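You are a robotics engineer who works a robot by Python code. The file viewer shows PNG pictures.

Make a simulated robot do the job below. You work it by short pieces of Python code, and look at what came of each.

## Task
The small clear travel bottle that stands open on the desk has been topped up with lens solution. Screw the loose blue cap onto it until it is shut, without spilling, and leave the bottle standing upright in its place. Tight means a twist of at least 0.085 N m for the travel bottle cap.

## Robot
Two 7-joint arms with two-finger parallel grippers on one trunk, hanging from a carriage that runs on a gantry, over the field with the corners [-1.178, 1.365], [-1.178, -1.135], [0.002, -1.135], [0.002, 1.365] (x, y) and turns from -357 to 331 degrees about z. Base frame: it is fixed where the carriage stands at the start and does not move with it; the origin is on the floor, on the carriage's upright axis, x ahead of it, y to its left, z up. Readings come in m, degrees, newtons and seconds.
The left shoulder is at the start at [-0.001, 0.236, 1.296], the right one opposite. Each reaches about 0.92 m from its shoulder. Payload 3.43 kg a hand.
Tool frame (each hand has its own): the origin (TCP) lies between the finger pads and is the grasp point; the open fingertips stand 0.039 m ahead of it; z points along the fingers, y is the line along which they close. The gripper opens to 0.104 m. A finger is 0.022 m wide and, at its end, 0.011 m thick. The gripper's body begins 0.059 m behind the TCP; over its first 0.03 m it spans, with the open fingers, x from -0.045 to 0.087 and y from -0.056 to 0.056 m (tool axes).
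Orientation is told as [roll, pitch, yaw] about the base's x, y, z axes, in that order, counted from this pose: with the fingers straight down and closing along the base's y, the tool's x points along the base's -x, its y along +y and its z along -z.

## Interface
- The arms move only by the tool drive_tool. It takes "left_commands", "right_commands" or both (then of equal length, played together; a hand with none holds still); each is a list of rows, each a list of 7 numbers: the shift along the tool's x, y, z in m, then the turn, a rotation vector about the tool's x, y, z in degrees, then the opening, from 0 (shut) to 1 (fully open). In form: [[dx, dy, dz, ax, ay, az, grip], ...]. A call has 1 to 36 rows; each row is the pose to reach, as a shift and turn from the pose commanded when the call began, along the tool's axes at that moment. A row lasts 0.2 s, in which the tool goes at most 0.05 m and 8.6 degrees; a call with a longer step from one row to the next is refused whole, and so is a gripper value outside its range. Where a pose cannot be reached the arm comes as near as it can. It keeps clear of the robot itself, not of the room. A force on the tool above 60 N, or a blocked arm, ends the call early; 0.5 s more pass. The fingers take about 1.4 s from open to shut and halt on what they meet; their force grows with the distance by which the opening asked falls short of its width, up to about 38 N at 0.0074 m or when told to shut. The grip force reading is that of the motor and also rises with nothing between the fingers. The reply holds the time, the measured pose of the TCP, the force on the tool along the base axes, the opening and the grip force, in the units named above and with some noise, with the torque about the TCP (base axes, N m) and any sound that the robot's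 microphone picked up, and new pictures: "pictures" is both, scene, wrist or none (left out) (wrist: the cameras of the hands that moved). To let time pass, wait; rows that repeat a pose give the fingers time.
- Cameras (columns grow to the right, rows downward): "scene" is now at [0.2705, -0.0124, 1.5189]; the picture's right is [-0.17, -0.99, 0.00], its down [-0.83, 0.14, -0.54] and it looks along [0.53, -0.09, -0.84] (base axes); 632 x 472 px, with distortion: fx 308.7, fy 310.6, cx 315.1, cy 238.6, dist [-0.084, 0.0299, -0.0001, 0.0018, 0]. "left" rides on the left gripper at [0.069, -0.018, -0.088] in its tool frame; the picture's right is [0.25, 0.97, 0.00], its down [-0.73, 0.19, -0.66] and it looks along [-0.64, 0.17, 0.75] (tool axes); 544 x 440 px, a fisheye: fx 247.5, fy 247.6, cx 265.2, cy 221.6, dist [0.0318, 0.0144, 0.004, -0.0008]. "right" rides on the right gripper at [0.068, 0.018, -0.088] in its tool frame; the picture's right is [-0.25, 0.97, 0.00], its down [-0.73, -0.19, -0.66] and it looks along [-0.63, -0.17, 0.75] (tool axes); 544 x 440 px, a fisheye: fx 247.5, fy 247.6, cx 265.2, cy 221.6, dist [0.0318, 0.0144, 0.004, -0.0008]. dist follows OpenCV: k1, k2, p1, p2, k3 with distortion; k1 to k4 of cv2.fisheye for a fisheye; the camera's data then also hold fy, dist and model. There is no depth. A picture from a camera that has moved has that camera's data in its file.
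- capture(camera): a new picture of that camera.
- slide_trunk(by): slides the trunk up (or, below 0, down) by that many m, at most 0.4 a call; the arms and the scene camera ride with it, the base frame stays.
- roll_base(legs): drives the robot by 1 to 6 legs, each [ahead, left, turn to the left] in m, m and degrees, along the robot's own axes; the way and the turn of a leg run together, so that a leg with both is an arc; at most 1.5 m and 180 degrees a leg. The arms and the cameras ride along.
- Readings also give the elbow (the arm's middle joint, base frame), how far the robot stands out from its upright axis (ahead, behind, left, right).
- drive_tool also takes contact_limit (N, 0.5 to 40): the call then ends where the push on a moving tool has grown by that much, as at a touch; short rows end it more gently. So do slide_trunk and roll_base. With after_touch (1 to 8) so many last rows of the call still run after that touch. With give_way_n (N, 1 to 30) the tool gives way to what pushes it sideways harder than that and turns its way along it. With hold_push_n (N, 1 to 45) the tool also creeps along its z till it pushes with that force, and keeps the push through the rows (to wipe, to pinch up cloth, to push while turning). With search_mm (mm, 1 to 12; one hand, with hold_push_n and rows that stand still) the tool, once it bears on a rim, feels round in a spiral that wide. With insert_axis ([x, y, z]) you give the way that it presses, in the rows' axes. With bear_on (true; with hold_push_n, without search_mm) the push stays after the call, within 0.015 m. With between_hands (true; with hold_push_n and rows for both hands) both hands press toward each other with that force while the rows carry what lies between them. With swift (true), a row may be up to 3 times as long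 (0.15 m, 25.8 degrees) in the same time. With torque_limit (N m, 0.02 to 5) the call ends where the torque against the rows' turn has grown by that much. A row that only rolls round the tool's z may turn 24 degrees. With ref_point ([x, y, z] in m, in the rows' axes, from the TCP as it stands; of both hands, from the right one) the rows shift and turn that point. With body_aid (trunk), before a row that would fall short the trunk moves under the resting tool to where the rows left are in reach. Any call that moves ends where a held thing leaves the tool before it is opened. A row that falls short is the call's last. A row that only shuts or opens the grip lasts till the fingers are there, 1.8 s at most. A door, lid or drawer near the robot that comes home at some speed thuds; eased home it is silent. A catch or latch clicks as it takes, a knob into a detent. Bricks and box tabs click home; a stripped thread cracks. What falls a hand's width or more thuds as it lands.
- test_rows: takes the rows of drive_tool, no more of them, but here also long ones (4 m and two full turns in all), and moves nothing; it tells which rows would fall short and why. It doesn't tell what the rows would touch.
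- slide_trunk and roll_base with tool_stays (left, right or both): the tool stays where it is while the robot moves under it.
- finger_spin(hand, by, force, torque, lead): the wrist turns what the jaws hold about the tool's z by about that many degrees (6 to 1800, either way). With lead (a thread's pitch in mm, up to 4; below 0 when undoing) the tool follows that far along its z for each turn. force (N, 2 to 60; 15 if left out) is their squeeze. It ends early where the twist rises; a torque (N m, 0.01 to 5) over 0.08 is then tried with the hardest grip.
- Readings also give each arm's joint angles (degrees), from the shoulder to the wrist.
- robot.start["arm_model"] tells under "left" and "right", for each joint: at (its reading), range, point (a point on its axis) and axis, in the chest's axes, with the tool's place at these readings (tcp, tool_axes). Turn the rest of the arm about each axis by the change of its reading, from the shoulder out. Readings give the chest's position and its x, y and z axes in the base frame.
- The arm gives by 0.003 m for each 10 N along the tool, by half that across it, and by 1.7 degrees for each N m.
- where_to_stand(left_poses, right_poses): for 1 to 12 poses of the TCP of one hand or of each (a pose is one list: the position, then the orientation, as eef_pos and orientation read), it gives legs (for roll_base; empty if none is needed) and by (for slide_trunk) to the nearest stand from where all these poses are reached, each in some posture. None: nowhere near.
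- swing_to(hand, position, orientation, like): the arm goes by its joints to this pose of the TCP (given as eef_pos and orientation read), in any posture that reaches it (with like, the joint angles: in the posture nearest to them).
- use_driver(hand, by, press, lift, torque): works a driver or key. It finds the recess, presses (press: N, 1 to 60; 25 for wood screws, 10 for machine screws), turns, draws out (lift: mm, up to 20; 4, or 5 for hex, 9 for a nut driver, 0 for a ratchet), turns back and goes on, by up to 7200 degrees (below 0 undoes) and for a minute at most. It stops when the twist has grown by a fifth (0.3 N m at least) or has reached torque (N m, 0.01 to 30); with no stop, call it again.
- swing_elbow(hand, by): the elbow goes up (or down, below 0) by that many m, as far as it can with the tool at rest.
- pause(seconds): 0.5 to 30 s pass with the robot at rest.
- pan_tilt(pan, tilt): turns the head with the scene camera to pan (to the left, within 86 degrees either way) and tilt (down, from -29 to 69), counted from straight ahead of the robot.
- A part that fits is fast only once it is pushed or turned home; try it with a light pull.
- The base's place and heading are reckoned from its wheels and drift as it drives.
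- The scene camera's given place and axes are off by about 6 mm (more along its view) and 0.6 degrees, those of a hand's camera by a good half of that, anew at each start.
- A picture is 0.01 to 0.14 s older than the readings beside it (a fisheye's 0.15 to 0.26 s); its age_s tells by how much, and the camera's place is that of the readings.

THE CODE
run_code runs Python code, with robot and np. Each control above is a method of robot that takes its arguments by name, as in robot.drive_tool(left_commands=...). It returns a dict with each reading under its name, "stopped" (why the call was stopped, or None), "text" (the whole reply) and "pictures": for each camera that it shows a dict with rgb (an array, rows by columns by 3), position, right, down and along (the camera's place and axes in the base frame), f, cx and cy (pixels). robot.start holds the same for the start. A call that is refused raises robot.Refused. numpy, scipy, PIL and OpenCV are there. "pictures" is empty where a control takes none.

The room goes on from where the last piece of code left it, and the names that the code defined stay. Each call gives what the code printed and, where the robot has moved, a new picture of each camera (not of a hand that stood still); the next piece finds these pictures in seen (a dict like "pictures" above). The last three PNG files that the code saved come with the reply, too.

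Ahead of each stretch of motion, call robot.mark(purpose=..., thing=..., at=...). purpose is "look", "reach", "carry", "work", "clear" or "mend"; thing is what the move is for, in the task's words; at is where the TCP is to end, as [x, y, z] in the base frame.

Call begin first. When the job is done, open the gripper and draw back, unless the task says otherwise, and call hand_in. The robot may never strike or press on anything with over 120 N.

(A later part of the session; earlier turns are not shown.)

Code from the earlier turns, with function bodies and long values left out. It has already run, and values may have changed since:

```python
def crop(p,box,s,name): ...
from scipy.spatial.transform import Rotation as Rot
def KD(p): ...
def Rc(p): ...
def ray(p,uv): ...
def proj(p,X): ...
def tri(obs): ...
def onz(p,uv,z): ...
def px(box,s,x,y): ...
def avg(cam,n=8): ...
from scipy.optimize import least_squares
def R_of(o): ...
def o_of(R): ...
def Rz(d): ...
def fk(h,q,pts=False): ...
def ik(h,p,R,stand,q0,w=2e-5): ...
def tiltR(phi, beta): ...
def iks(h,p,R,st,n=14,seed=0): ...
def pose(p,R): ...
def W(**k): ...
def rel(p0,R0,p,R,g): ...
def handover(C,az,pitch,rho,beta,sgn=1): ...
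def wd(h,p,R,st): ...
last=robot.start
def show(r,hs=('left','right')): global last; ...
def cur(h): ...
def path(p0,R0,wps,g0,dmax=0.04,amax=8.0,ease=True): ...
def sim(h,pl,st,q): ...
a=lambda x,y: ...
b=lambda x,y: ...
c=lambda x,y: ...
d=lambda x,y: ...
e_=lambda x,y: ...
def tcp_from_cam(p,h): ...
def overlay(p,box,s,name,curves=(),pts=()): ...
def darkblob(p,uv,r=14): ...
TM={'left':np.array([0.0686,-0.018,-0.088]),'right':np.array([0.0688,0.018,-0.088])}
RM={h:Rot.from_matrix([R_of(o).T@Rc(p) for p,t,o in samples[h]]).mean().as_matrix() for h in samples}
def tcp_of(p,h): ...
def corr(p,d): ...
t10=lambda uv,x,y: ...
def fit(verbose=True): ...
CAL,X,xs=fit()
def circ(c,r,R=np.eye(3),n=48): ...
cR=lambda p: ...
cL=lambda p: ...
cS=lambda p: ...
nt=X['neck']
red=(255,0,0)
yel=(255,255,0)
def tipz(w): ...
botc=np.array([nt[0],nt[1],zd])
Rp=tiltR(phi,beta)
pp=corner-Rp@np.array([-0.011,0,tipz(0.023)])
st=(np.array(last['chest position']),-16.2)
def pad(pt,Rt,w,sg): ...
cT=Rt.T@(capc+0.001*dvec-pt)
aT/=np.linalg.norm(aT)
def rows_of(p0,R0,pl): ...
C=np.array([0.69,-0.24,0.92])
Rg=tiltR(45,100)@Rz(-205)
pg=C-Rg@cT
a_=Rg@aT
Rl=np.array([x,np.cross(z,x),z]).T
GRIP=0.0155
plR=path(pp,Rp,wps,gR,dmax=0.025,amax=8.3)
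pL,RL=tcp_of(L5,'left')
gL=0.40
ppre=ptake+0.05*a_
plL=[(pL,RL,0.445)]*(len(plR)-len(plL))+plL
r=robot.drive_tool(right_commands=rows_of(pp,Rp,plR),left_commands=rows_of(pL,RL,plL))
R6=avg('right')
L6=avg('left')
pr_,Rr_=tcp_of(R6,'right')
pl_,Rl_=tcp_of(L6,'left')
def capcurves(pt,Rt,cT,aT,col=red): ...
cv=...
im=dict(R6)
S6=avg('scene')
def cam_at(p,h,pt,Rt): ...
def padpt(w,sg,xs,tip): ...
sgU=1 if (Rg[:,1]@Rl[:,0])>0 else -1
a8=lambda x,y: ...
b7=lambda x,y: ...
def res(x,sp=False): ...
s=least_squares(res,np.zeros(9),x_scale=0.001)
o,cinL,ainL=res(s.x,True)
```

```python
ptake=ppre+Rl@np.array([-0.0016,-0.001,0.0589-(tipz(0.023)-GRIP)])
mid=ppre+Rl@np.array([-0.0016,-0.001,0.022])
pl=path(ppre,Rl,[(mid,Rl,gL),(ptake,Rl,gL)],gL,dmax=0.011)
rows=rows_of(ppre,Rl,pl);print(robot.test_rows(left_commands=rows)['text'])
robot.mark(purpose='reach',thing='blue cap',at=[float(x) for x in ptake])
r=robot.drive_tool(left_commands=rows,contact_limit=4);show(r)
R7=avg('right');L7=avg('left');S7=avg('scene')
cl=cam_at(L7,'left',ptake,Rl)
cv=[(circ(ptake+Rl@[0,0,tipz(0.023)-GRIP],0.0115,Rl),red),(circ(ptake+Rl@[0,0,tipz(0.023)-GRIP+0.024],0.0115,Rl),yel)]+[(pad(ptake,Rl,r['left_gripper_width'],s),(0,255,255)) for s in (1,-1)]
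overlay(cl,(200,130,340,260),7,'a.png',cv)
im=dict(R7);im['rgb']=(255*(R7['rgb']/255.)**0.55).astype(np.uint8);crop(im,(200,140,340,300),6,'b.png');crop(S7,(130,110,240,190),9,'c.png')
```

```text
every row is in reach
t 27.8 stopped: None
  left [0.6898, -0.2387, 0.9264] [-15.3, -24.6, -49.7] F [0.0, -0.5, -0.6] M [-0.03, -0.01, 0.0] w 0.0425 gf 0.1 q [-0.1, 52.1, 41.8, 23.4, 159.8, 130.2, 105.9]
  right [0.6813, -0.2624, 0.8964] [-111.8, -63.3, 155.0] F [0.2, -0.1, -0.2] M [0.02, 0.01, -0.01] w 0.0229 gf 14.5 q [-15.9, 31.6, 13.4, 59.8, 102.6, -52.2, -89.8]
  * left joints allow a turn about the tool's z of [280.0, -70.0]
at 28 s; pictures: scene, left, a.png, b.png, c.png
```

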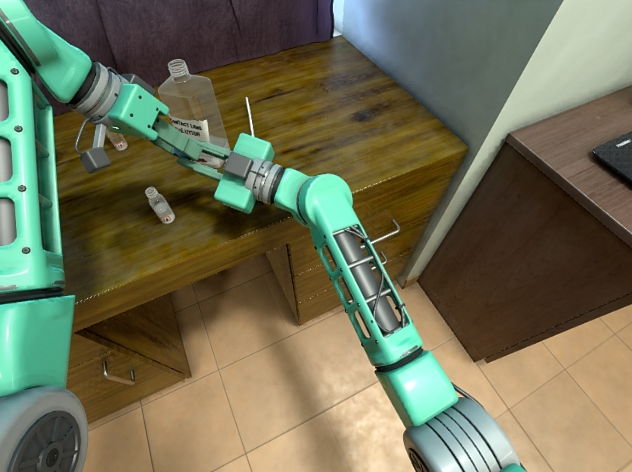

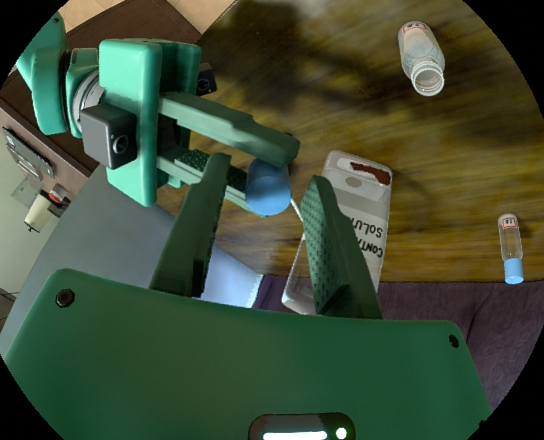

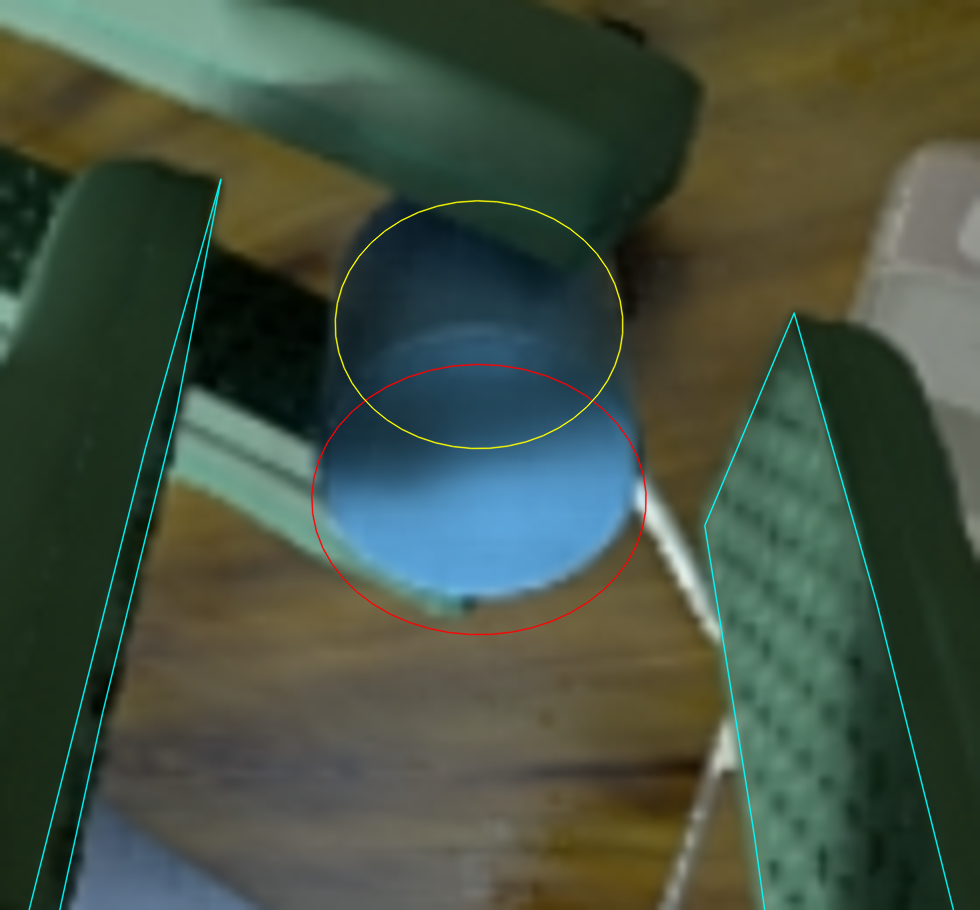

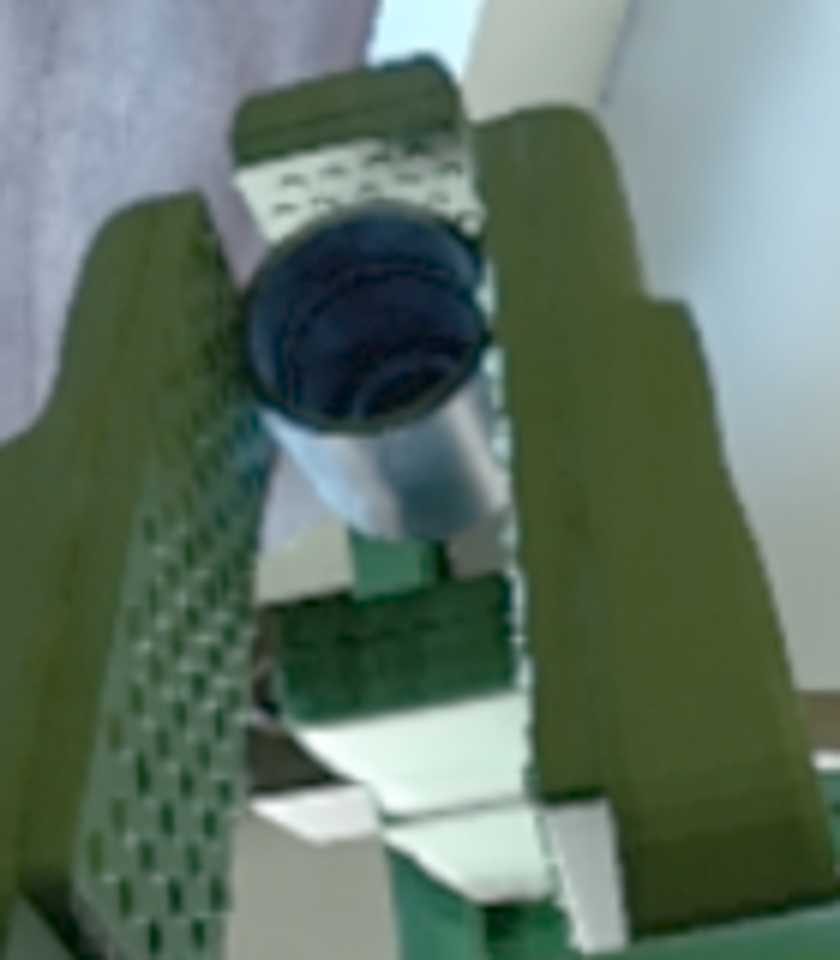

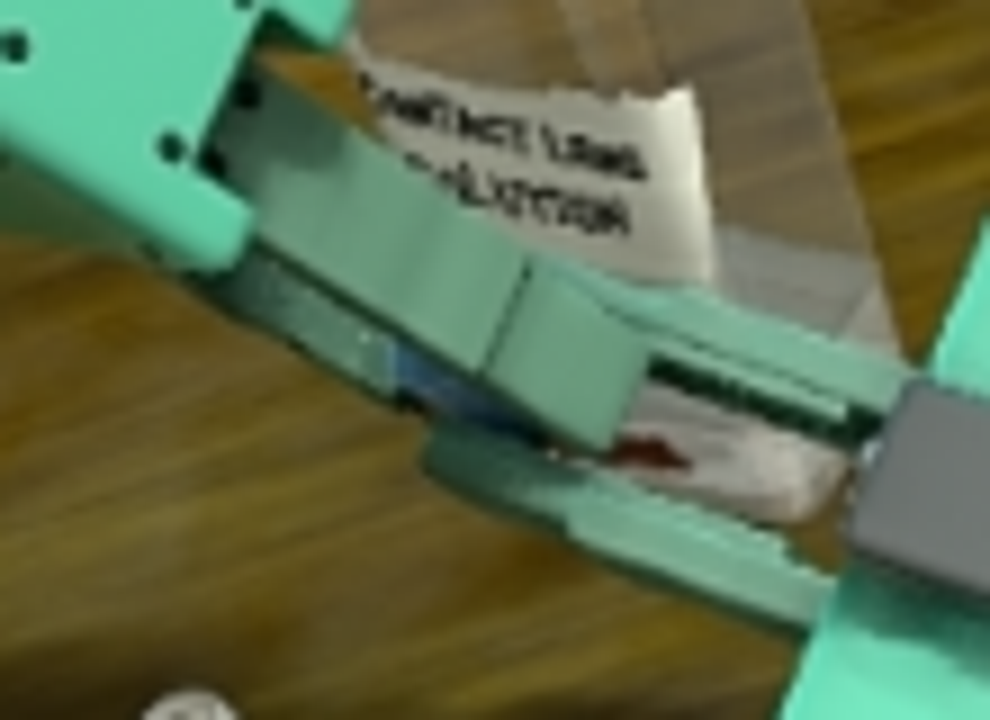

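```python
a7=lambda x,y:px((200,130),7,x,y);b6=lambda x,y:px((200,140),6,x,y)
sn=1 if Rl[:,1]@Rg[:,2]<0 else -1
def res(x,sp=False):
    pl2=ptake+Rl@x[:3];Rl2=Rl@Rot.from_rotvec(x[3:6]).as_matrix();cl=cam_at(L7,'left',pl2,Rl2);cr=cam_at(R7,'right',pg,Rg)
    c=pg+Rg@(cT+[x[6],0,x[7]]);o=[]
    o.append((proj(cl,pg+Rg@padpt(0.0229,sgU,-1,1))[0]-a7(573,270))/0.7)
    o.append((proj(cl,c)[0]-a7(479,463))/0.5)
    o.append((proj(cr,c-(0.024+x[8])*a_)[0]-px((190,140),6,430,316))/0.7)
    for (sg,xs_),uv in [((-sn,-1),b6(236,168)),((-sn,1),b6(468,127)),((sn,-1),b6(277,610)),((sn,1),b6(505,573))]:
        o.append((proj(cr,pl2+Rl2@padpt(0.0425,sg,xs_,1))[0]-uv)/0.7)
    if sp:return o,Rl2.T@(c-pl2),Rl2.T@a_
    return np.r_[np.concatenate(o),x[:3]/0.003,x[3:6]/0.007,x[6:8]/0.0015,x[8]/0.001]
s=least_squares(res,np.zeros(9),x_scale=0.001);o,cinL,ainL=res(s.x,True)
print(s.x.round(4),np.round(o,1).tolist());print('cap end in left tool',cinL.round(4),ainL.round(3),'wanted z',tipz(0.023)-GRIP)
```

```text
[ 0.0001  0.0007 -0.0018  0.0007  0.0004 -0.0158  0.0011 -0.0014 -0.0008] [[0.9, -1.7], [-0.2, 0.6], [-0.7, -0.2], [1.1, 1.0], [-2.7, -0.8], [-1.9, 0.5], [4.0, -1.1]]
cap end in left tool [ 0.0015 -0.0004  0.0109] [ 0.    -0.001 -1.   ] wanted z 0.008191000000000004
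at 28 s; pictures: none, as the robot has not moved
```

```python
gC=0.175
dd=np.array([0.0009,-0.0004,0.0024])
rows=[[*(dd*0.4),0,0,0,0.33],[*(dd*0.8),0,0,0,0.26],[*dd,0,0,0,0.20],[*dd,0,0,0,gC]]
r=robot.drive_tool(left_commands=[[float(v) for v in x] for x in rows]);show(r)
ptake=ptake+Rl@dd
R8=avg('right');L8=avg('left')
cl=cam_at(L8,'left',ptake,Rl)
cv=[(circ(ptake+Rl@[0,0,tipz(0.023)-GRIP],0.0113,Rl),red),(circ(ptake+Rl@[0,0,tipz(0.023)-GRIP+0.024],0.0115,Rl),yel)]+[(pad(ptake,Rl,r['left_gripper_width'],s),(0,255,255)) for s in (1,-1)]
overlay(cl,(200,130,340,260),7,'a.png',cv)
im=dict(R8);im['rgb']=(255*(R8['rgb']/255.)**0.55).astype(np.uint8);crop(im,(200,140,340,300),6,'b.png')
```

```text
t 34.2 stopped: None
  left [0.688, -0.2399, 0.9256] [-15.2, -24.7, -50.0] F [-0.7, -1.1, 1.7] M [-0.15, -0.04, -0.22] w 0.0237 gf 19.1 q [-0.2, 51.4, 42.2, 23.8, 160.0, 130.1, 105.7]
  right [0.6813, -0.2621, 0.896] [-112.0, -63.5, 155.3] F [0.8, 0.7, -1.8] M [0.05, 0.04, 0.23] w 0.0229 gf 14.1 q [-15.9, 31.8, 13.3, 59.5, 102.9, -52.7, -89.8]
  * left joints allow a turn about the tool's z of [280.0, -70.0]
at 34 s; pictures: scene, left, a.png, b.png
```

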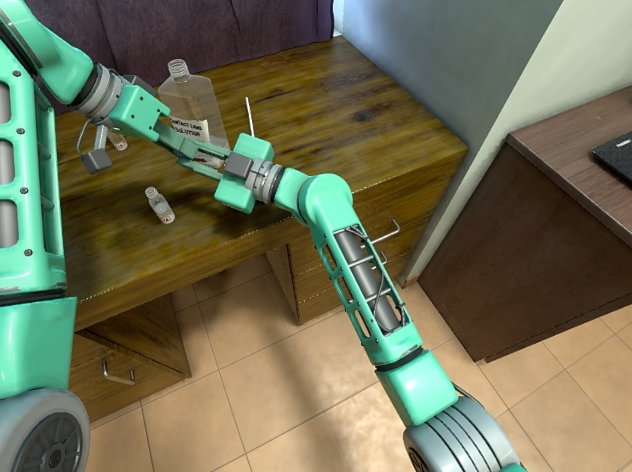

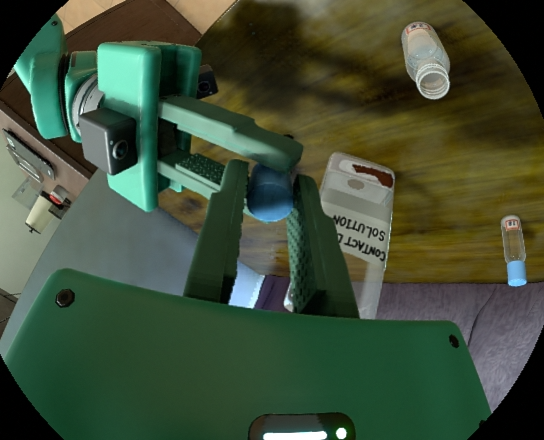

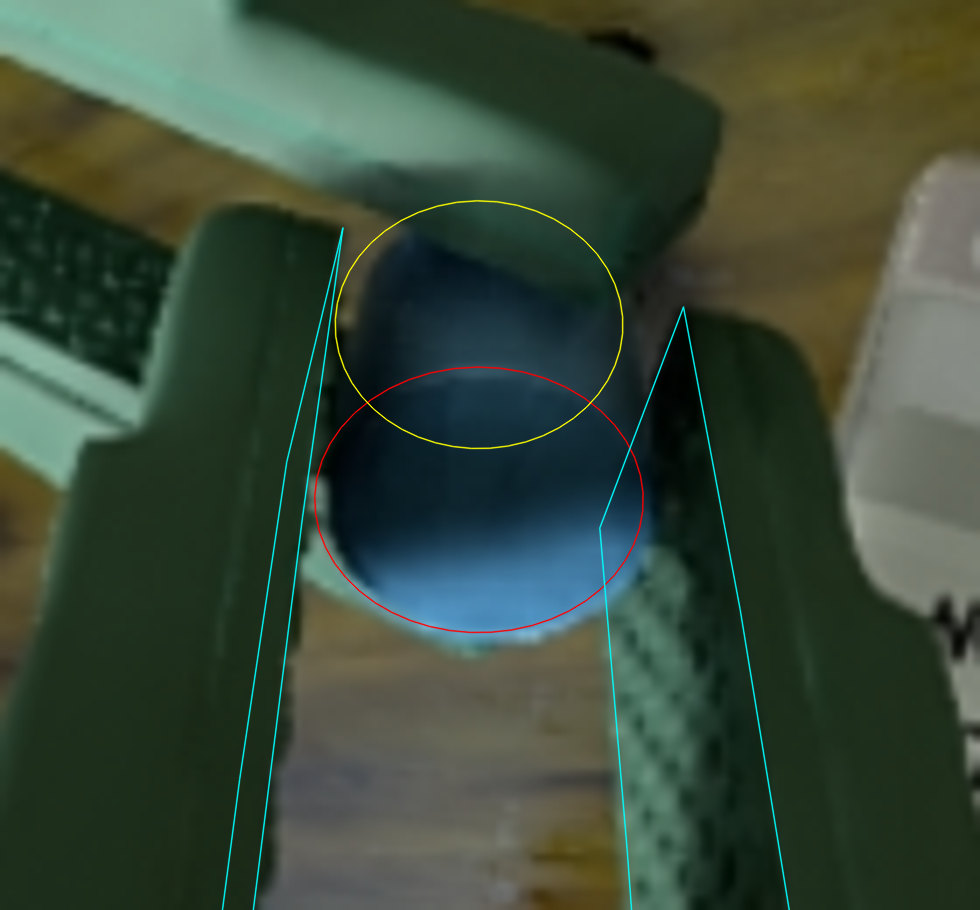

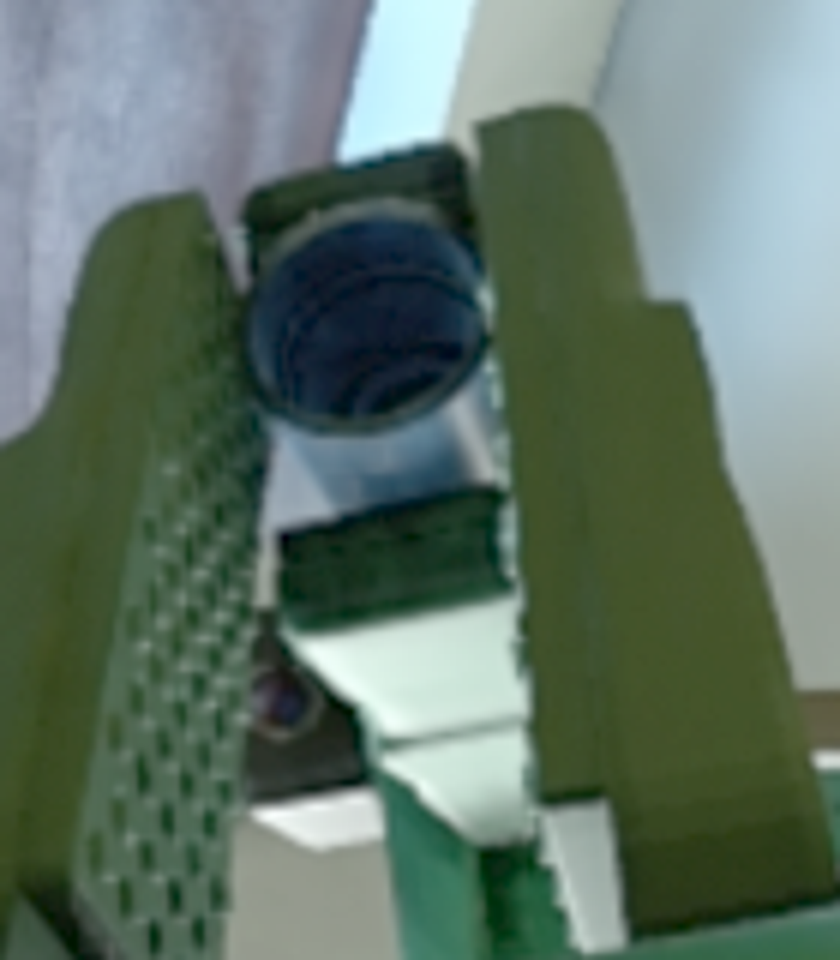

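```python
br=lambda p,g=0.55:dict(p,rgb=(255*(p['rgb']/255.)**g).astype(np.uint8))
def res(x,sp=False):
    pl2=ptake+Rl@x[:3];Rl2=Rl@Rot.from_rotvec(x[3:6]).as_matrix();cl=cam_at(L8,'left',pl2,Rl2);cr=cam_at(R8,'right',pg,Rg)
    c=pg+Rg@(cT+[x[6],0,x[7]]);o=[]
    o.append((proj(cl,pg+Rg@padpt(0.0229,sgU,-1,1))[0]-a7(592,308))/0.8)
    o.append((proj(cl,c)[0]-a7(492,511))/0.5)
    o.append((proj(cr,c-(0.024+x[8])*a_)[0]-px((190,140),6,432,318))/0.7)
    for (sg,xs_),uv in [((sn,-1),b6(277,538)),((sn,1),b6(503,488))]:
        o.append((proj(cr,pl2+Rl2@padpt(0.0237,sg,xs_,1))[0]-uv)/0.7)
    if sp:return o,Rl2.T@(c-pl2),pl2,Rl2
    return np.r_[np.concatenate(o),x[:3]/0.003,x[3:6]/0.007,x[6:8]/0.0015,x[8]/0.001]
s=least_squares(res,np.zeros(9),x_scale=0.001);o,cinL,pl2,Rl2=res(s.x,True)
print(s.x.round(4),np.round(o,1).tolist());print('cap end in left tool',cinL.round(4))
for xs_ in (1,-1): print('near fingertip corner in right tool',(Rg.T@(pl2+Rl2@np.array([xs_*0.011,sn*0.0237/2,tipz(0.0237)])-pg)).round(4))
cv=[(pad(pl2,Rl2,0.0237,s_),(0,255,255)) for s_ in (1,-1)]+[(pad(pg,Rg,0.0229,s_),(255,0,255)) for s_ in (1,-1)]
overlay(br(cam_at(R8,'right',pg,Rg)),(220,150,320,260),9,'a.png',cv);overlay(br(cam_at(L8,'left',pl2,Rl2)),(215,135,325,235),9,'b.png',cv)
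```

```text
[-0.0003 -0.0009 -0.0009  0.0056 -0.0059 -0.0023 -0.0001 -0.0016  0.0003] [[2.0, -2.2], [0.6, -0.0], [-1.1, 0.8], [-1.5, -1.5], [3.3, -1.3]]
cap end in left tool [0.0011 0.0008 0.0066]
near fingertip corner in right tool [-0.012   0.0098  0.0052]
near fingertip corner in right tool [-0.0121 -0.0122  0.0053]
at 34 s; pictures: a.png, b.png
```

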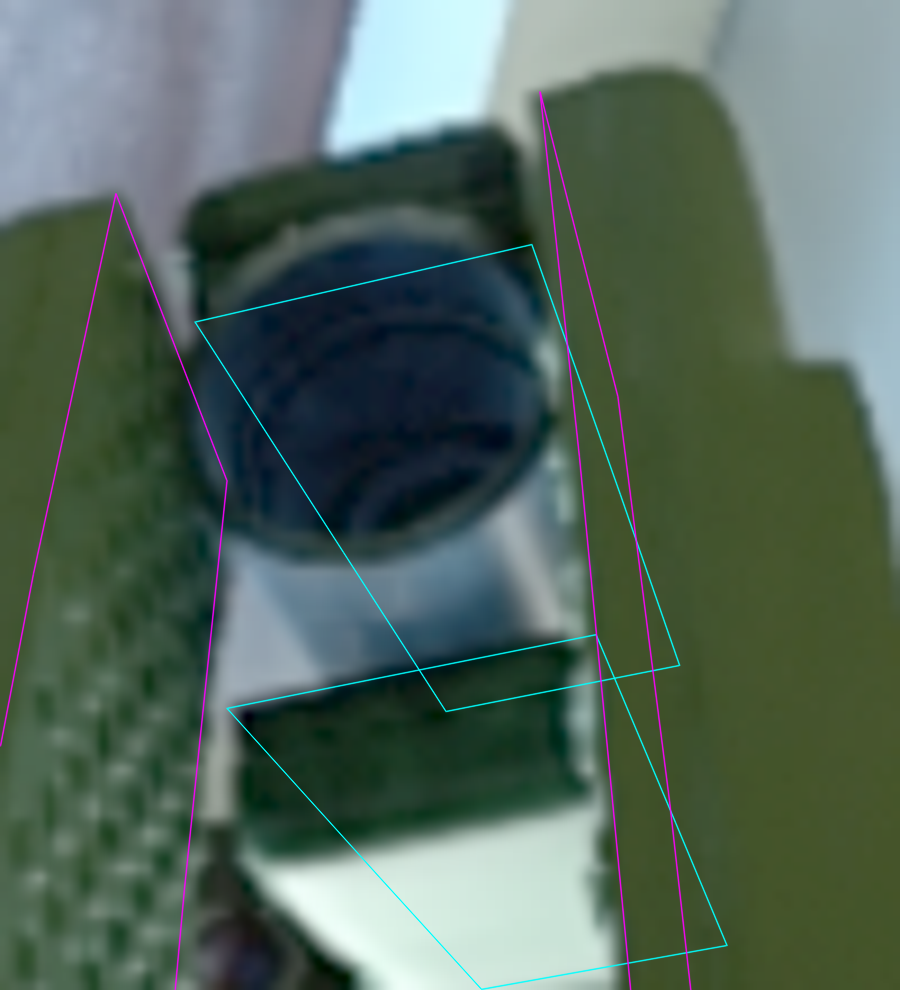

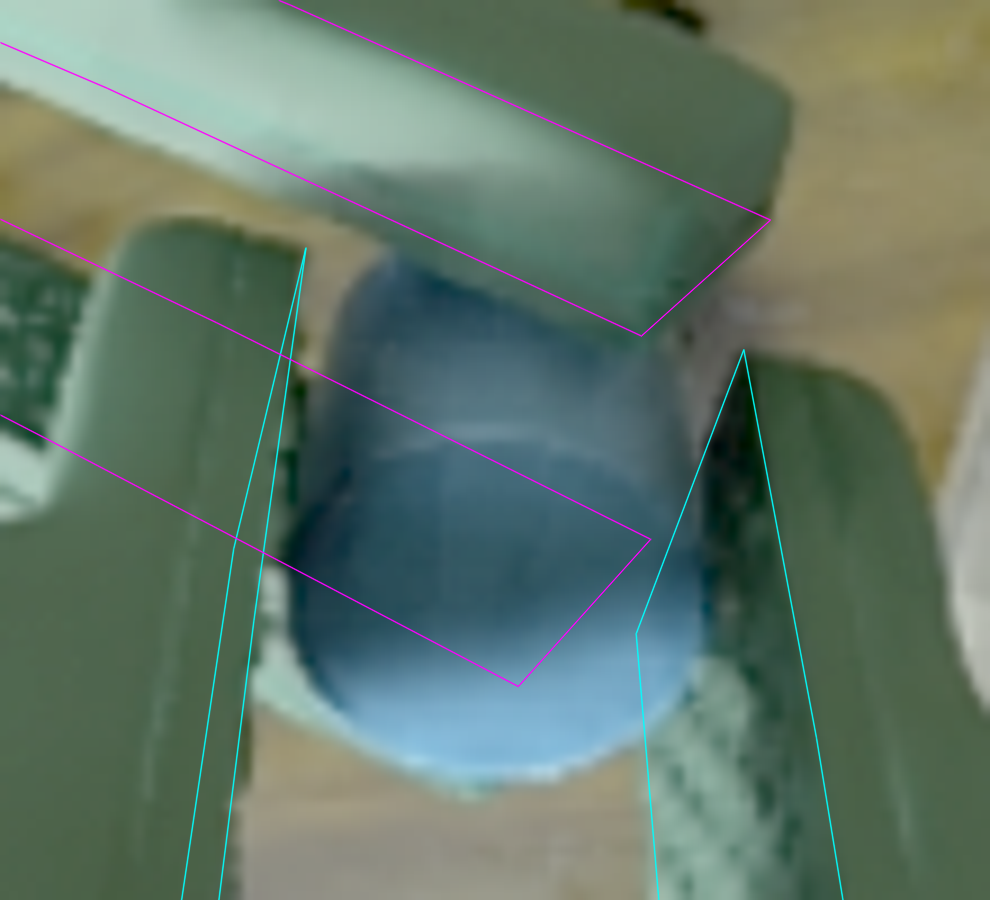

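```python
dd=np.array([0.0007,0.0002,-0.003]);gC=0.17
robot.mark(purpose='mend',thing='blue cap',at=[float(x) for x in ptake+Rl@dd])
rows=[[0,0,0,0,0,0,0.29],[*dd,0,0,0,0.29],[*dd,0,0,0,gC]]
r=robot.drive_tool(left_commands=[[float(v) for v in x] for x in rows]);show(r)
ptake=ptake+Rl@dd
print('left M in tool',(Rl.T@r['left_moment']).round(2),'F',(Rl.T@r['left_force']).round(1))
R8=avg('right');L8=avg('left')
cl=cam_at(L8,'left',ptake,Rl)
cv=[(circ(ptake+Rl@[0,0,0.0096],0.0113,Rl),red),(circ(ptake+Rl@[0,0,0.0096+0.024],0.0115,Rl),yel)]+[(pad(ptake,Rl,r['left_gripper_width'],s),(0,255,255)) for s in (1,-1)]
overlay(br(cl),(215,135,325,235),9,'a.png',cv);crop(br(R8),(220,150,320,260),9,'b.png')
```

```text
t 36.2 stopped: None
  left [0.6887, -0.2384, 0.9269] [-15.3, -24.2, -49.5] F [2.0, -2.9, 0.4] M [-0.09, -0.02, 0.18] w 0.0234 gf 22.0 q [-0.1, 51.9, 42.0, 23.4, 159.4, 130.6, 105.8]
  right [0.6807, -0.2611, 0.8984] [-112.3, -63.2, 155.2] F [-3.0, 3.0, 0.6] M [0.01, -0.1, -0.12] w 0.0229 gf 14.8 q [-16.1, 31.5, 13.5, 60.0, 102.5, -51.8, -90.1]
  * left joints allow a turn about the tool's z of [280.0, -70.0]
left M in tool [-0.04 -0.13 -0.15] F [-3.4 -0.1  1.1]
at 36 s; pictures: scene, a.png, b.png
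```

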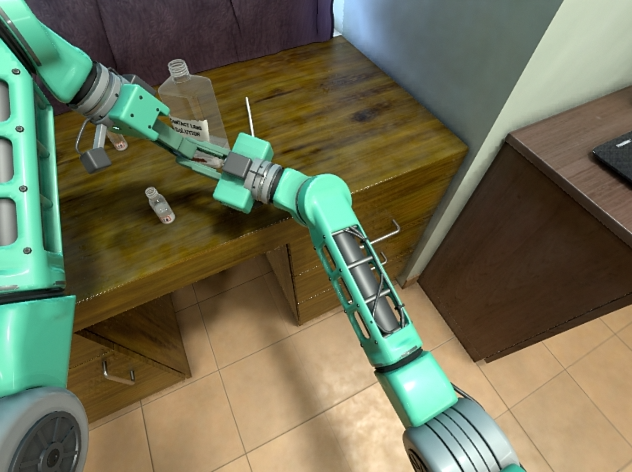

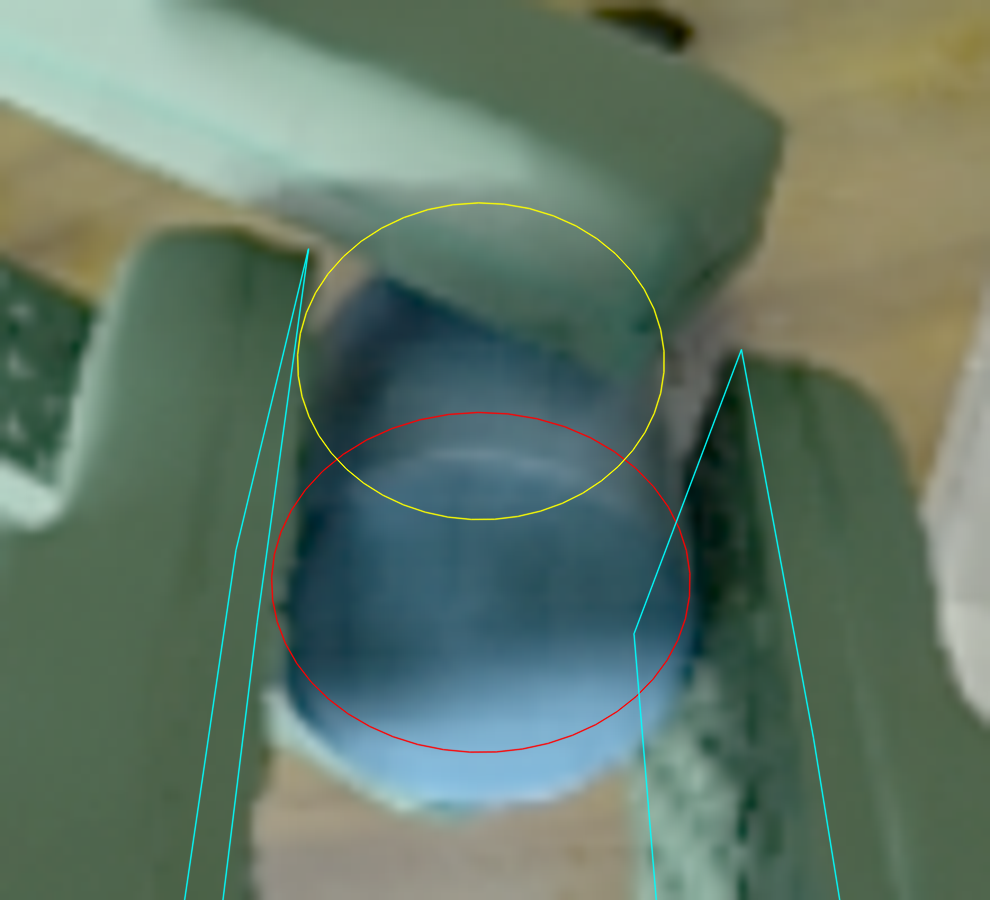

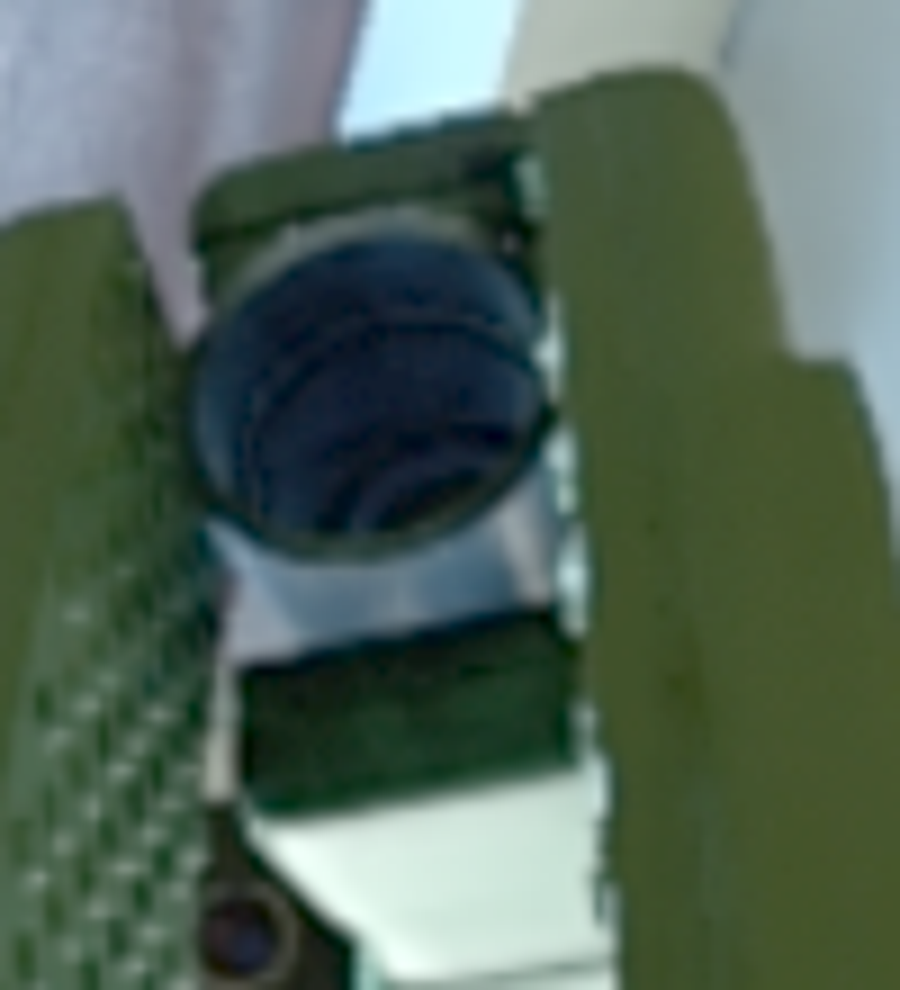

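```python
Rb=Rz(-16.2)
for n,ql,qr in [('open',[-0.1,52.1,41.8,23.4,159.8,130.2,105.9],[-15.9,31.6,13.4,59.8,102.6,-52.2,-89.8]),('shut1',[-0.2,51.4,42.2,23.8,160.0,130.1,105.7],[-15.9,31.8,13.3,59.5,102.9,-52.7,-89.8]),('shut2',r['left_joint angles'],r['right_joint angles'])]:
    Tl,Al=fk('left',ql);Tr,Ar=fk('right',qr);print(n,(Al.T@(Tr+Ar@cT-Tl)).round(4),(Al.T@Ar@aT).round(4),(Rb@Tl).round(4),(Rb@Tr).round(4))
print(r['text'])
def res(x,sp=False):
    pl2=ptake+Rl@x[:3];Rl2=Rl@Rot.from_rotvec(x[3:6]).as_matrix();cl=cam_at(L8,'left',pl2,Rl2);cr=cam_at(R8,'right',pg,Rg)
    c=pg+Rg@(cT+[x[6],0,x[7]]);o=[];a9=lambda x,y:px((215,135),9,x,y);b9=lambda x,y:px((220,150),9,x,y)
    o.append((proj(cl,pg+Rg@padpt(0.0229,sgU,-1,1))[0]-a9(620,382))/0.8)
    o.append((proj(cl,c)[0]-a9(490,628))/0.5)
    o.append((proj(cr,c-(0.024+x[8])*a_)[0]-px((190,140),6,432,318))/0.7)
    for (sg,xs_),uv in [((sn,-1),b9(238,668)),((sn,1),b9(585,598))]:
        o.append((proj(cr,pl2+Rl2@padpt(0.0234,sg,xs_,1))[0]-uv)/0.9)
    if sp:return o,Rl2.T@(c-pl2),pl2,Rl2
    return np.r_[np.concatenate(o),x[:3]/0.003,x[3:6]/0.007,x[6:8]/0.0015,x[8]/0.001]
s=least_squares(res,np.zeros(9),x_scale=0.001);o,cinL,pl2,Rl2=res(s.x,True)
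print(s.x.round(4),np.round(o,1).tolist());print('cap end in left tool',cinL.round(4))
for xs_ in (1,-1): print('near fingertip corner in right tool',(Rg.T@(pl2+Rl2@np.array([xs_*0.011,sn*0.0234/2,tipz(0.0234)])-pg)).round(4))
S8=avg('scene');crop(br(S8,0.8),(130,110,240,190),9,'c.png')
```

```text
open [0.0007 0.0002 0.0068] [ 0.002   0.0023 -1.    ] [ 0.6911 -0.0546 -0.0997] [ 0.6821 -0.0794 -0.1297]
shut1 [0.0018 0.0024 0.0054] [ 8.e-04 -4.e-04 -1.e+00] [ 0.6897 -0.0559 -0.1012] [ 0.6819 -0.0782 -0.1309]
shut2 [-0.0002  0.0004  0.0038] [ 9.6e-03 -2.0e-04 -1.0e+00] [ 0.6902 -0.0538 -0.1006] [ 0.6818 -0.0777 -0.1278]
clock: 36.2
left_eef_pos: [0.6887, -0.2384, 0.9269]
left_orientation: [-15.3, -24.2, -49.5]
left_force: [2.0, -2.9, 0.4]
left_moment: [-0.09, -0.02, 0.18]
left_gripper_width: 0.0234
left_grasp_force: 22.0
left_joint angles: [-0.1, 51.9, 42.0, 23.4, 159.4, 130.6, 105.8]
left_elbow: [0.338, -0.0359, 0.9742]
right_eef_pos: [0.6807, -0.2611, 0.8984]
right_orientation: [-112.3, -63.2, 155.2]
right_force: [-3.0, 3.0, 0.6]
right_moment: [0.01, -0.1, -0.12]
right_gripper_width: 0.0229
right_grasp_force: 14.8
right_joint angles: [-16.1, 31.5, 13.5, 60.0, 102.5, -51.8, -90.1]
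right_elbow: [0.156, -0.4118, 0.799]
left joints allow a turn about the tool's z of: [280.0, -70.0]
trunk travel left (down, up): [-0.037, 0.603]
robot x, y, heading: [-0.0018, -0.1812, -16.2]
stands out: [0.72, 0.094, 0.307, 0.324]
chest position: [-0.0005, -0.1822, 1.0249]
chest axes: [[0.9598, -0.2806, 0.0001], [0.2806, 0.9598, 0.0], [-0.0001, 0.0, 1.0]]
head pan, tilt: [-9.8, 57.5]
[-0.0002 -0.0003  0.0045 -0.     -0.0017 -0.0025  0.0015 -0.0019 -0.0012] [[0.4, -2.1], [-0.3, 0.9], [-1.3, -0.3], [-1.4, 0.4], [2.1, -0.2]]
cap end in left tool [0.0002 0.0004 0.0058]
near fingertip corner in right tool [-0.0094  0.0107  0.0051]
near fingertip corner in right tool [-0.0094 -0.0113  0.0052]
at 36 s; pictures: c.png
```

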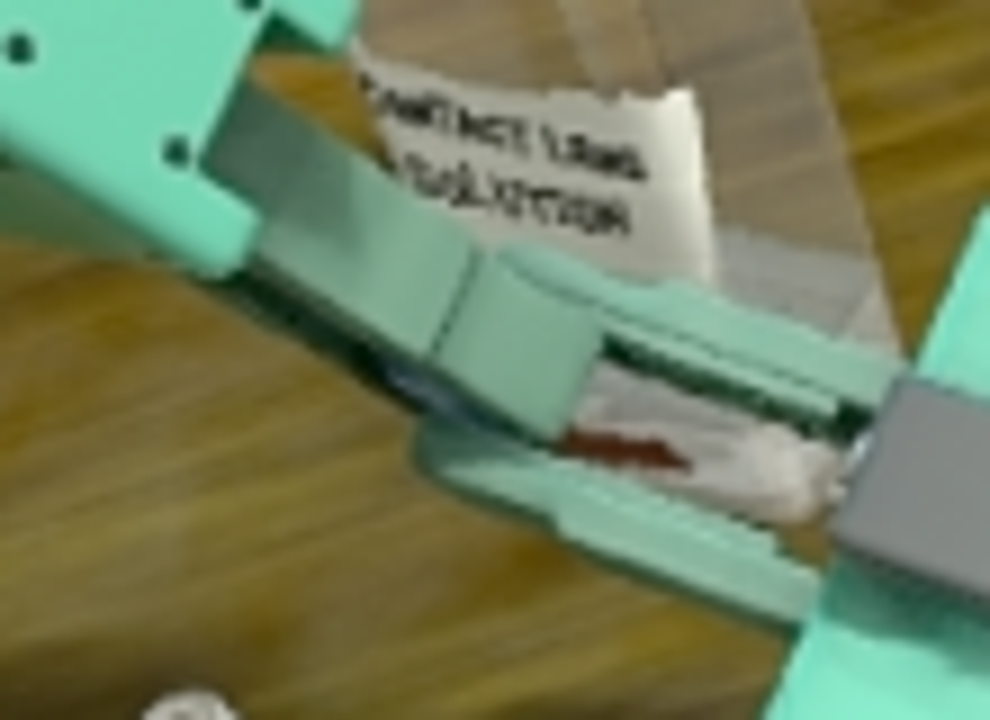

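```python
gO=0.53
pback=pg-0.06*Rg[:,2]
robot.mark(purpose='clear',thing='blue cap',at=[float(x) for x in pback])
pl=[(pg,Rg,gO)]+[(p,R,gO) for p,R,g in path(pg,Rg,[(pback,Rg,gO)],gO,dmax=0.018)]
r=robot.drive_tool(right_commands=rows_of(pg,Rg,pl));show(r)
R9=avg('right');L9=avg('left')
cl=cam_at(L9,'left',ptake,Rl)
cv=[(circ(ptake+Rl@[0,0,0.0055],0.0113,Rl),red),(circ(ptake+Rl@[0,0,0.0055+0.0235],0.0116,Rl),yel)]+[(pad(ptake,Rl,r['left_gripper_width'],s),(0,255,255)) for s in (1,-1)]
overlay(br(cl,0.7),(215,135,325,235),9,'a.png',cv);crop(br(R9,0.6),(210,90,320,200),9,'b.png')
```

```text
t 38.8 stopped: None
  left [0.6883, -0.2377, 0.9271] [-15.2, -24.3, -49.6] F [-0.2, 0.3, 0.3] M [0.0, 0.04, -0.05] w 0.0228 gf 22.0 q [-0.1, 52.0, 42.0, 23.4, 159.3, 130.8, 105.6]
  right [0.6383, -0.3052, 0.8849] [-112.2, -63.1, 155.0] F [0.6, 0.3, 0.1] M [0.02, 0.02, -0.02] w 0.0555 gf 0.0 q [-11.7, 21.6, 16.5, 69.5, 102.9, -56.9, -85.2]
  * right joints allow a turn about the tool's z of [270.0, -90.0]
at 39 s; pictures: scene, right, a.png, b.png
```

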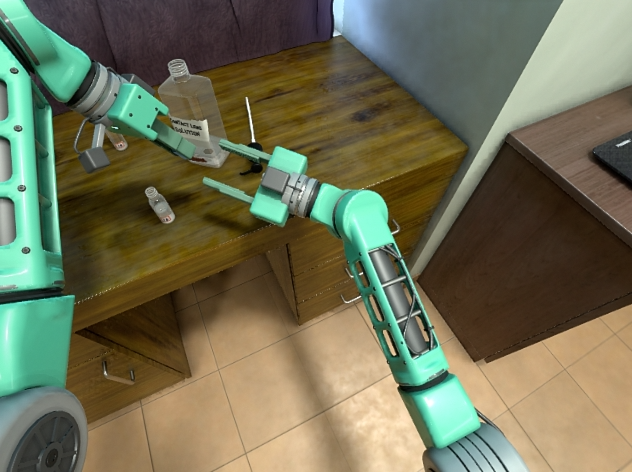

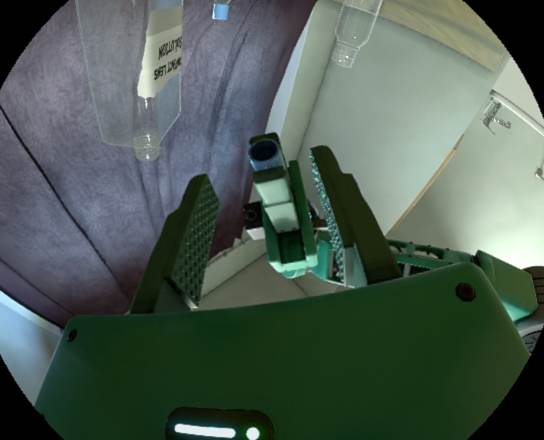

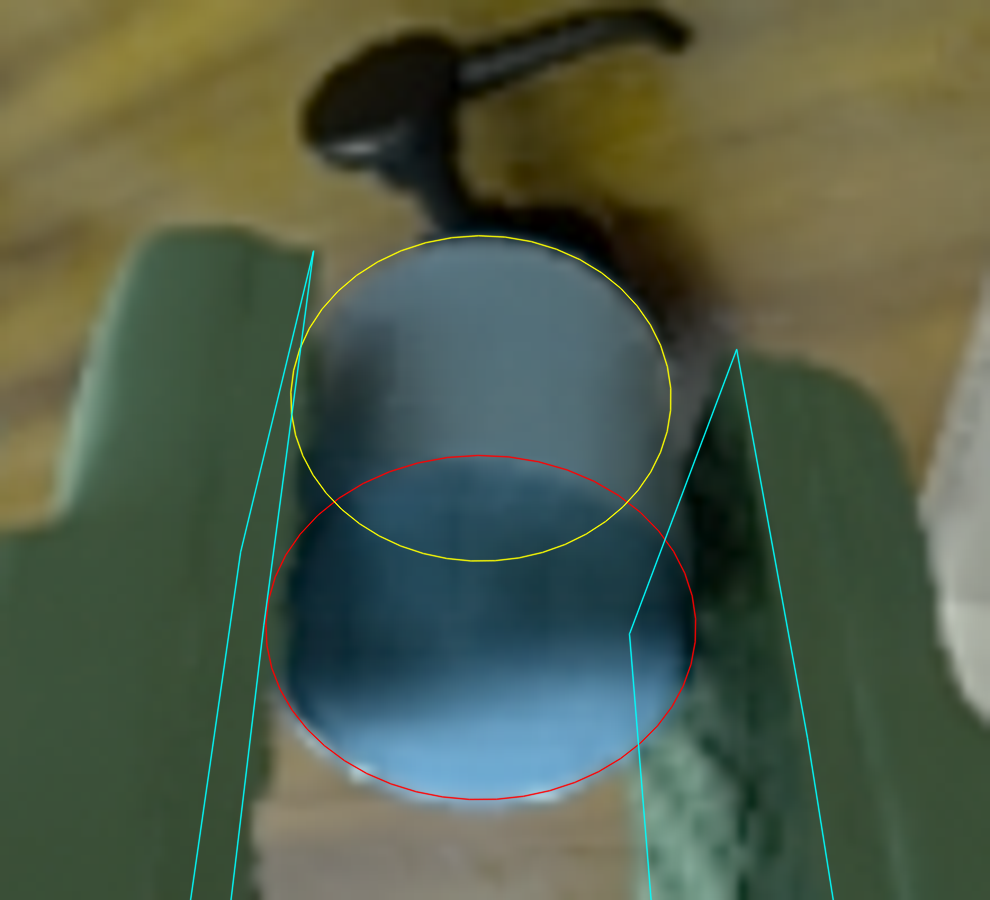

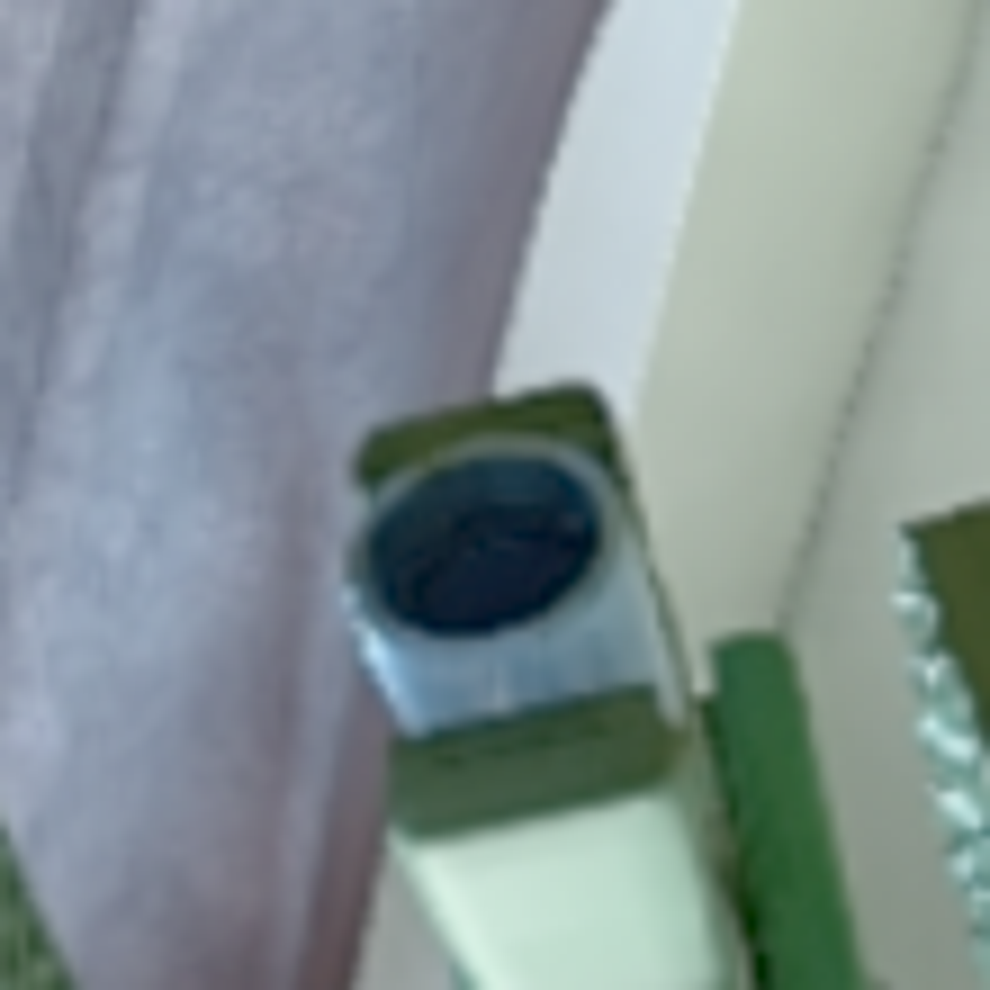

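```python
print('tracked',ptake.round(4),pback.round(4))
for p_,t_,R_ in [(L6,ppre,Rl),(L9,ptake,Rl)]:
    print(onz(cam_at(p_,'left',t_,R_),{id(L6):(389,72),id(L9):(431,81)}[id(p_)],0.842))
crop(L9,(395,15,465,110),9,'a.png')
Rh=tiltR(40,78);ph=botc+[0,0,0.036]-0.012*Rh[:,2]
pre_h=ph-0.065*Rh[:,2]+[0,0,0.004]
wps=[(pback+[-0.004,0.004,-0.004],tiltR(44,93)@Rz(-135),gO),(np.array([0.633,-0.275,0.862]),tiltR(42,85)@Rz(-65),gO),(pre_h,Rh,gO),(ph,Rh,gO)]
plR=path(pback,Rg,wps,gO,dmax=0.014,amax=8.4);print(len(plR))
sim('right',plR,st,last['right_joint angles'])
Rs=R_of([0,0,-50]);RIM=0.029
phov=np.array([nt[0],nt[1],nt[2]+0.022+RIM])
plL=path(ptake,Rl,[(np.array([0.697,-0.19,0.918]),R_of([-5,-8,-50]),gC),(phov,Rs,gC)],gC,dmax=0.008,amax=3)
plL=plL+[plL[-1]]*(len(plR)-len(plL))
sim('left',plL[:16],st,last['left_joint angles'])
print(robot.test_rows(right_commands=rows_of(pback,Rg,plR),left_commands=rows_of(ptake,Rl,plL))['text'])
# lowest point of the right camera housing and its distance to the bottle on the way
for p,R,g in plR[::4]:
    cs=np.array([p+R@[x,y,z] for x in(-.045,.087) for y in(-.056,.056) for z in(-.059,-.11)]);print(cs[:,2].min().round(3),np.linalg.norm((cs-botc)[:,:2],axis=1).min().round(3),end=' | ')
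```

```text
tracked [ 0.6885 -0.2368  0.9274] [ 0.6391 -0.3038  0.8857]
[ 0.703  -0.1652  0.842 ]
[ 0.7    -0.1622  0.842 ]
31
    0 [ 0.639 -0.304  0.886] [-12.  21.  17.  70. 102. -56. -81.] 0.0
    3 [ 0.637 -0.303  0.885] [-12.  18.  21.  69.  98. -56. -53.] 0.0
    6 [ 0.636 -0.301  0.883] [-12.  16.  26.  68.  94. -57. -25.] 0.0
    9 [ 0.635 -0.299  0.881] [-12.  14.  30.  66.  91. -58.   2.] 0.0
    12 [ 0.634 -0.292  0.875] [-13.  11.  35.  64.  85. -56.  30.] 0.0
    15 [ 0.633 -0.282  0.867] [-15.   9.  39.  61.  81. -56.  57.] 0.0
    18 [ 0.633 -0.268  0.856] [-16.   7.  44.  58.  77. -55.  83.] 0.0
    21 [ 0.636 -0.245  0.838] [-19.   6.  48.  53.  72. -51. 108.] 0.0
    24 [ 0.641 -0.218  0.819] [-22.   6.  51.  46.  68. -49. 133.] 0.0
    27 [ 0.66  -0.193  0.807] [-24.  12.  48.  40.  67. -45. 136.] 0.0
    30 [ 0.692 -0.172  0.798] [-26.  24.  39.  33.  69. -41. 130.] 0.0
    0 [ 0.689 -0.233  0.927] [ -0.  52.  43.  23. 158. 131. 105.] 0.0
    3 [ 0.693 -0.212  0.925] [ -1.  57.  42.  17. 148. 135. 101.] 0.0
    6 [ 0.696 -0.193  0.919] [ -1.  62.  40.  11. 139. 137.  99.] 0.0
    9 [ 0.699 -0.176  0.908] [ -2.  65.  38.   7. 132. 137.  97.] 0.0
    12 [ 0.701 -0.164  0.893] [ -2.  66.  37.   5. 128. 137.  97.] 0.0
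    15 [ 0.701 -0.164  0.893] [ -2.  66.  37.   5. 128. 137.  97.] 0.0
every row is in reach
0.767 0.187 | 0.776 0.193 | 0.775 0.198 | 0.802 0.196 | 0.801 0.18 | 0.783 0.154 | 0.782 0.13 | 0.771 0.092 |
at 39 s; pictures: scene, a.png
```

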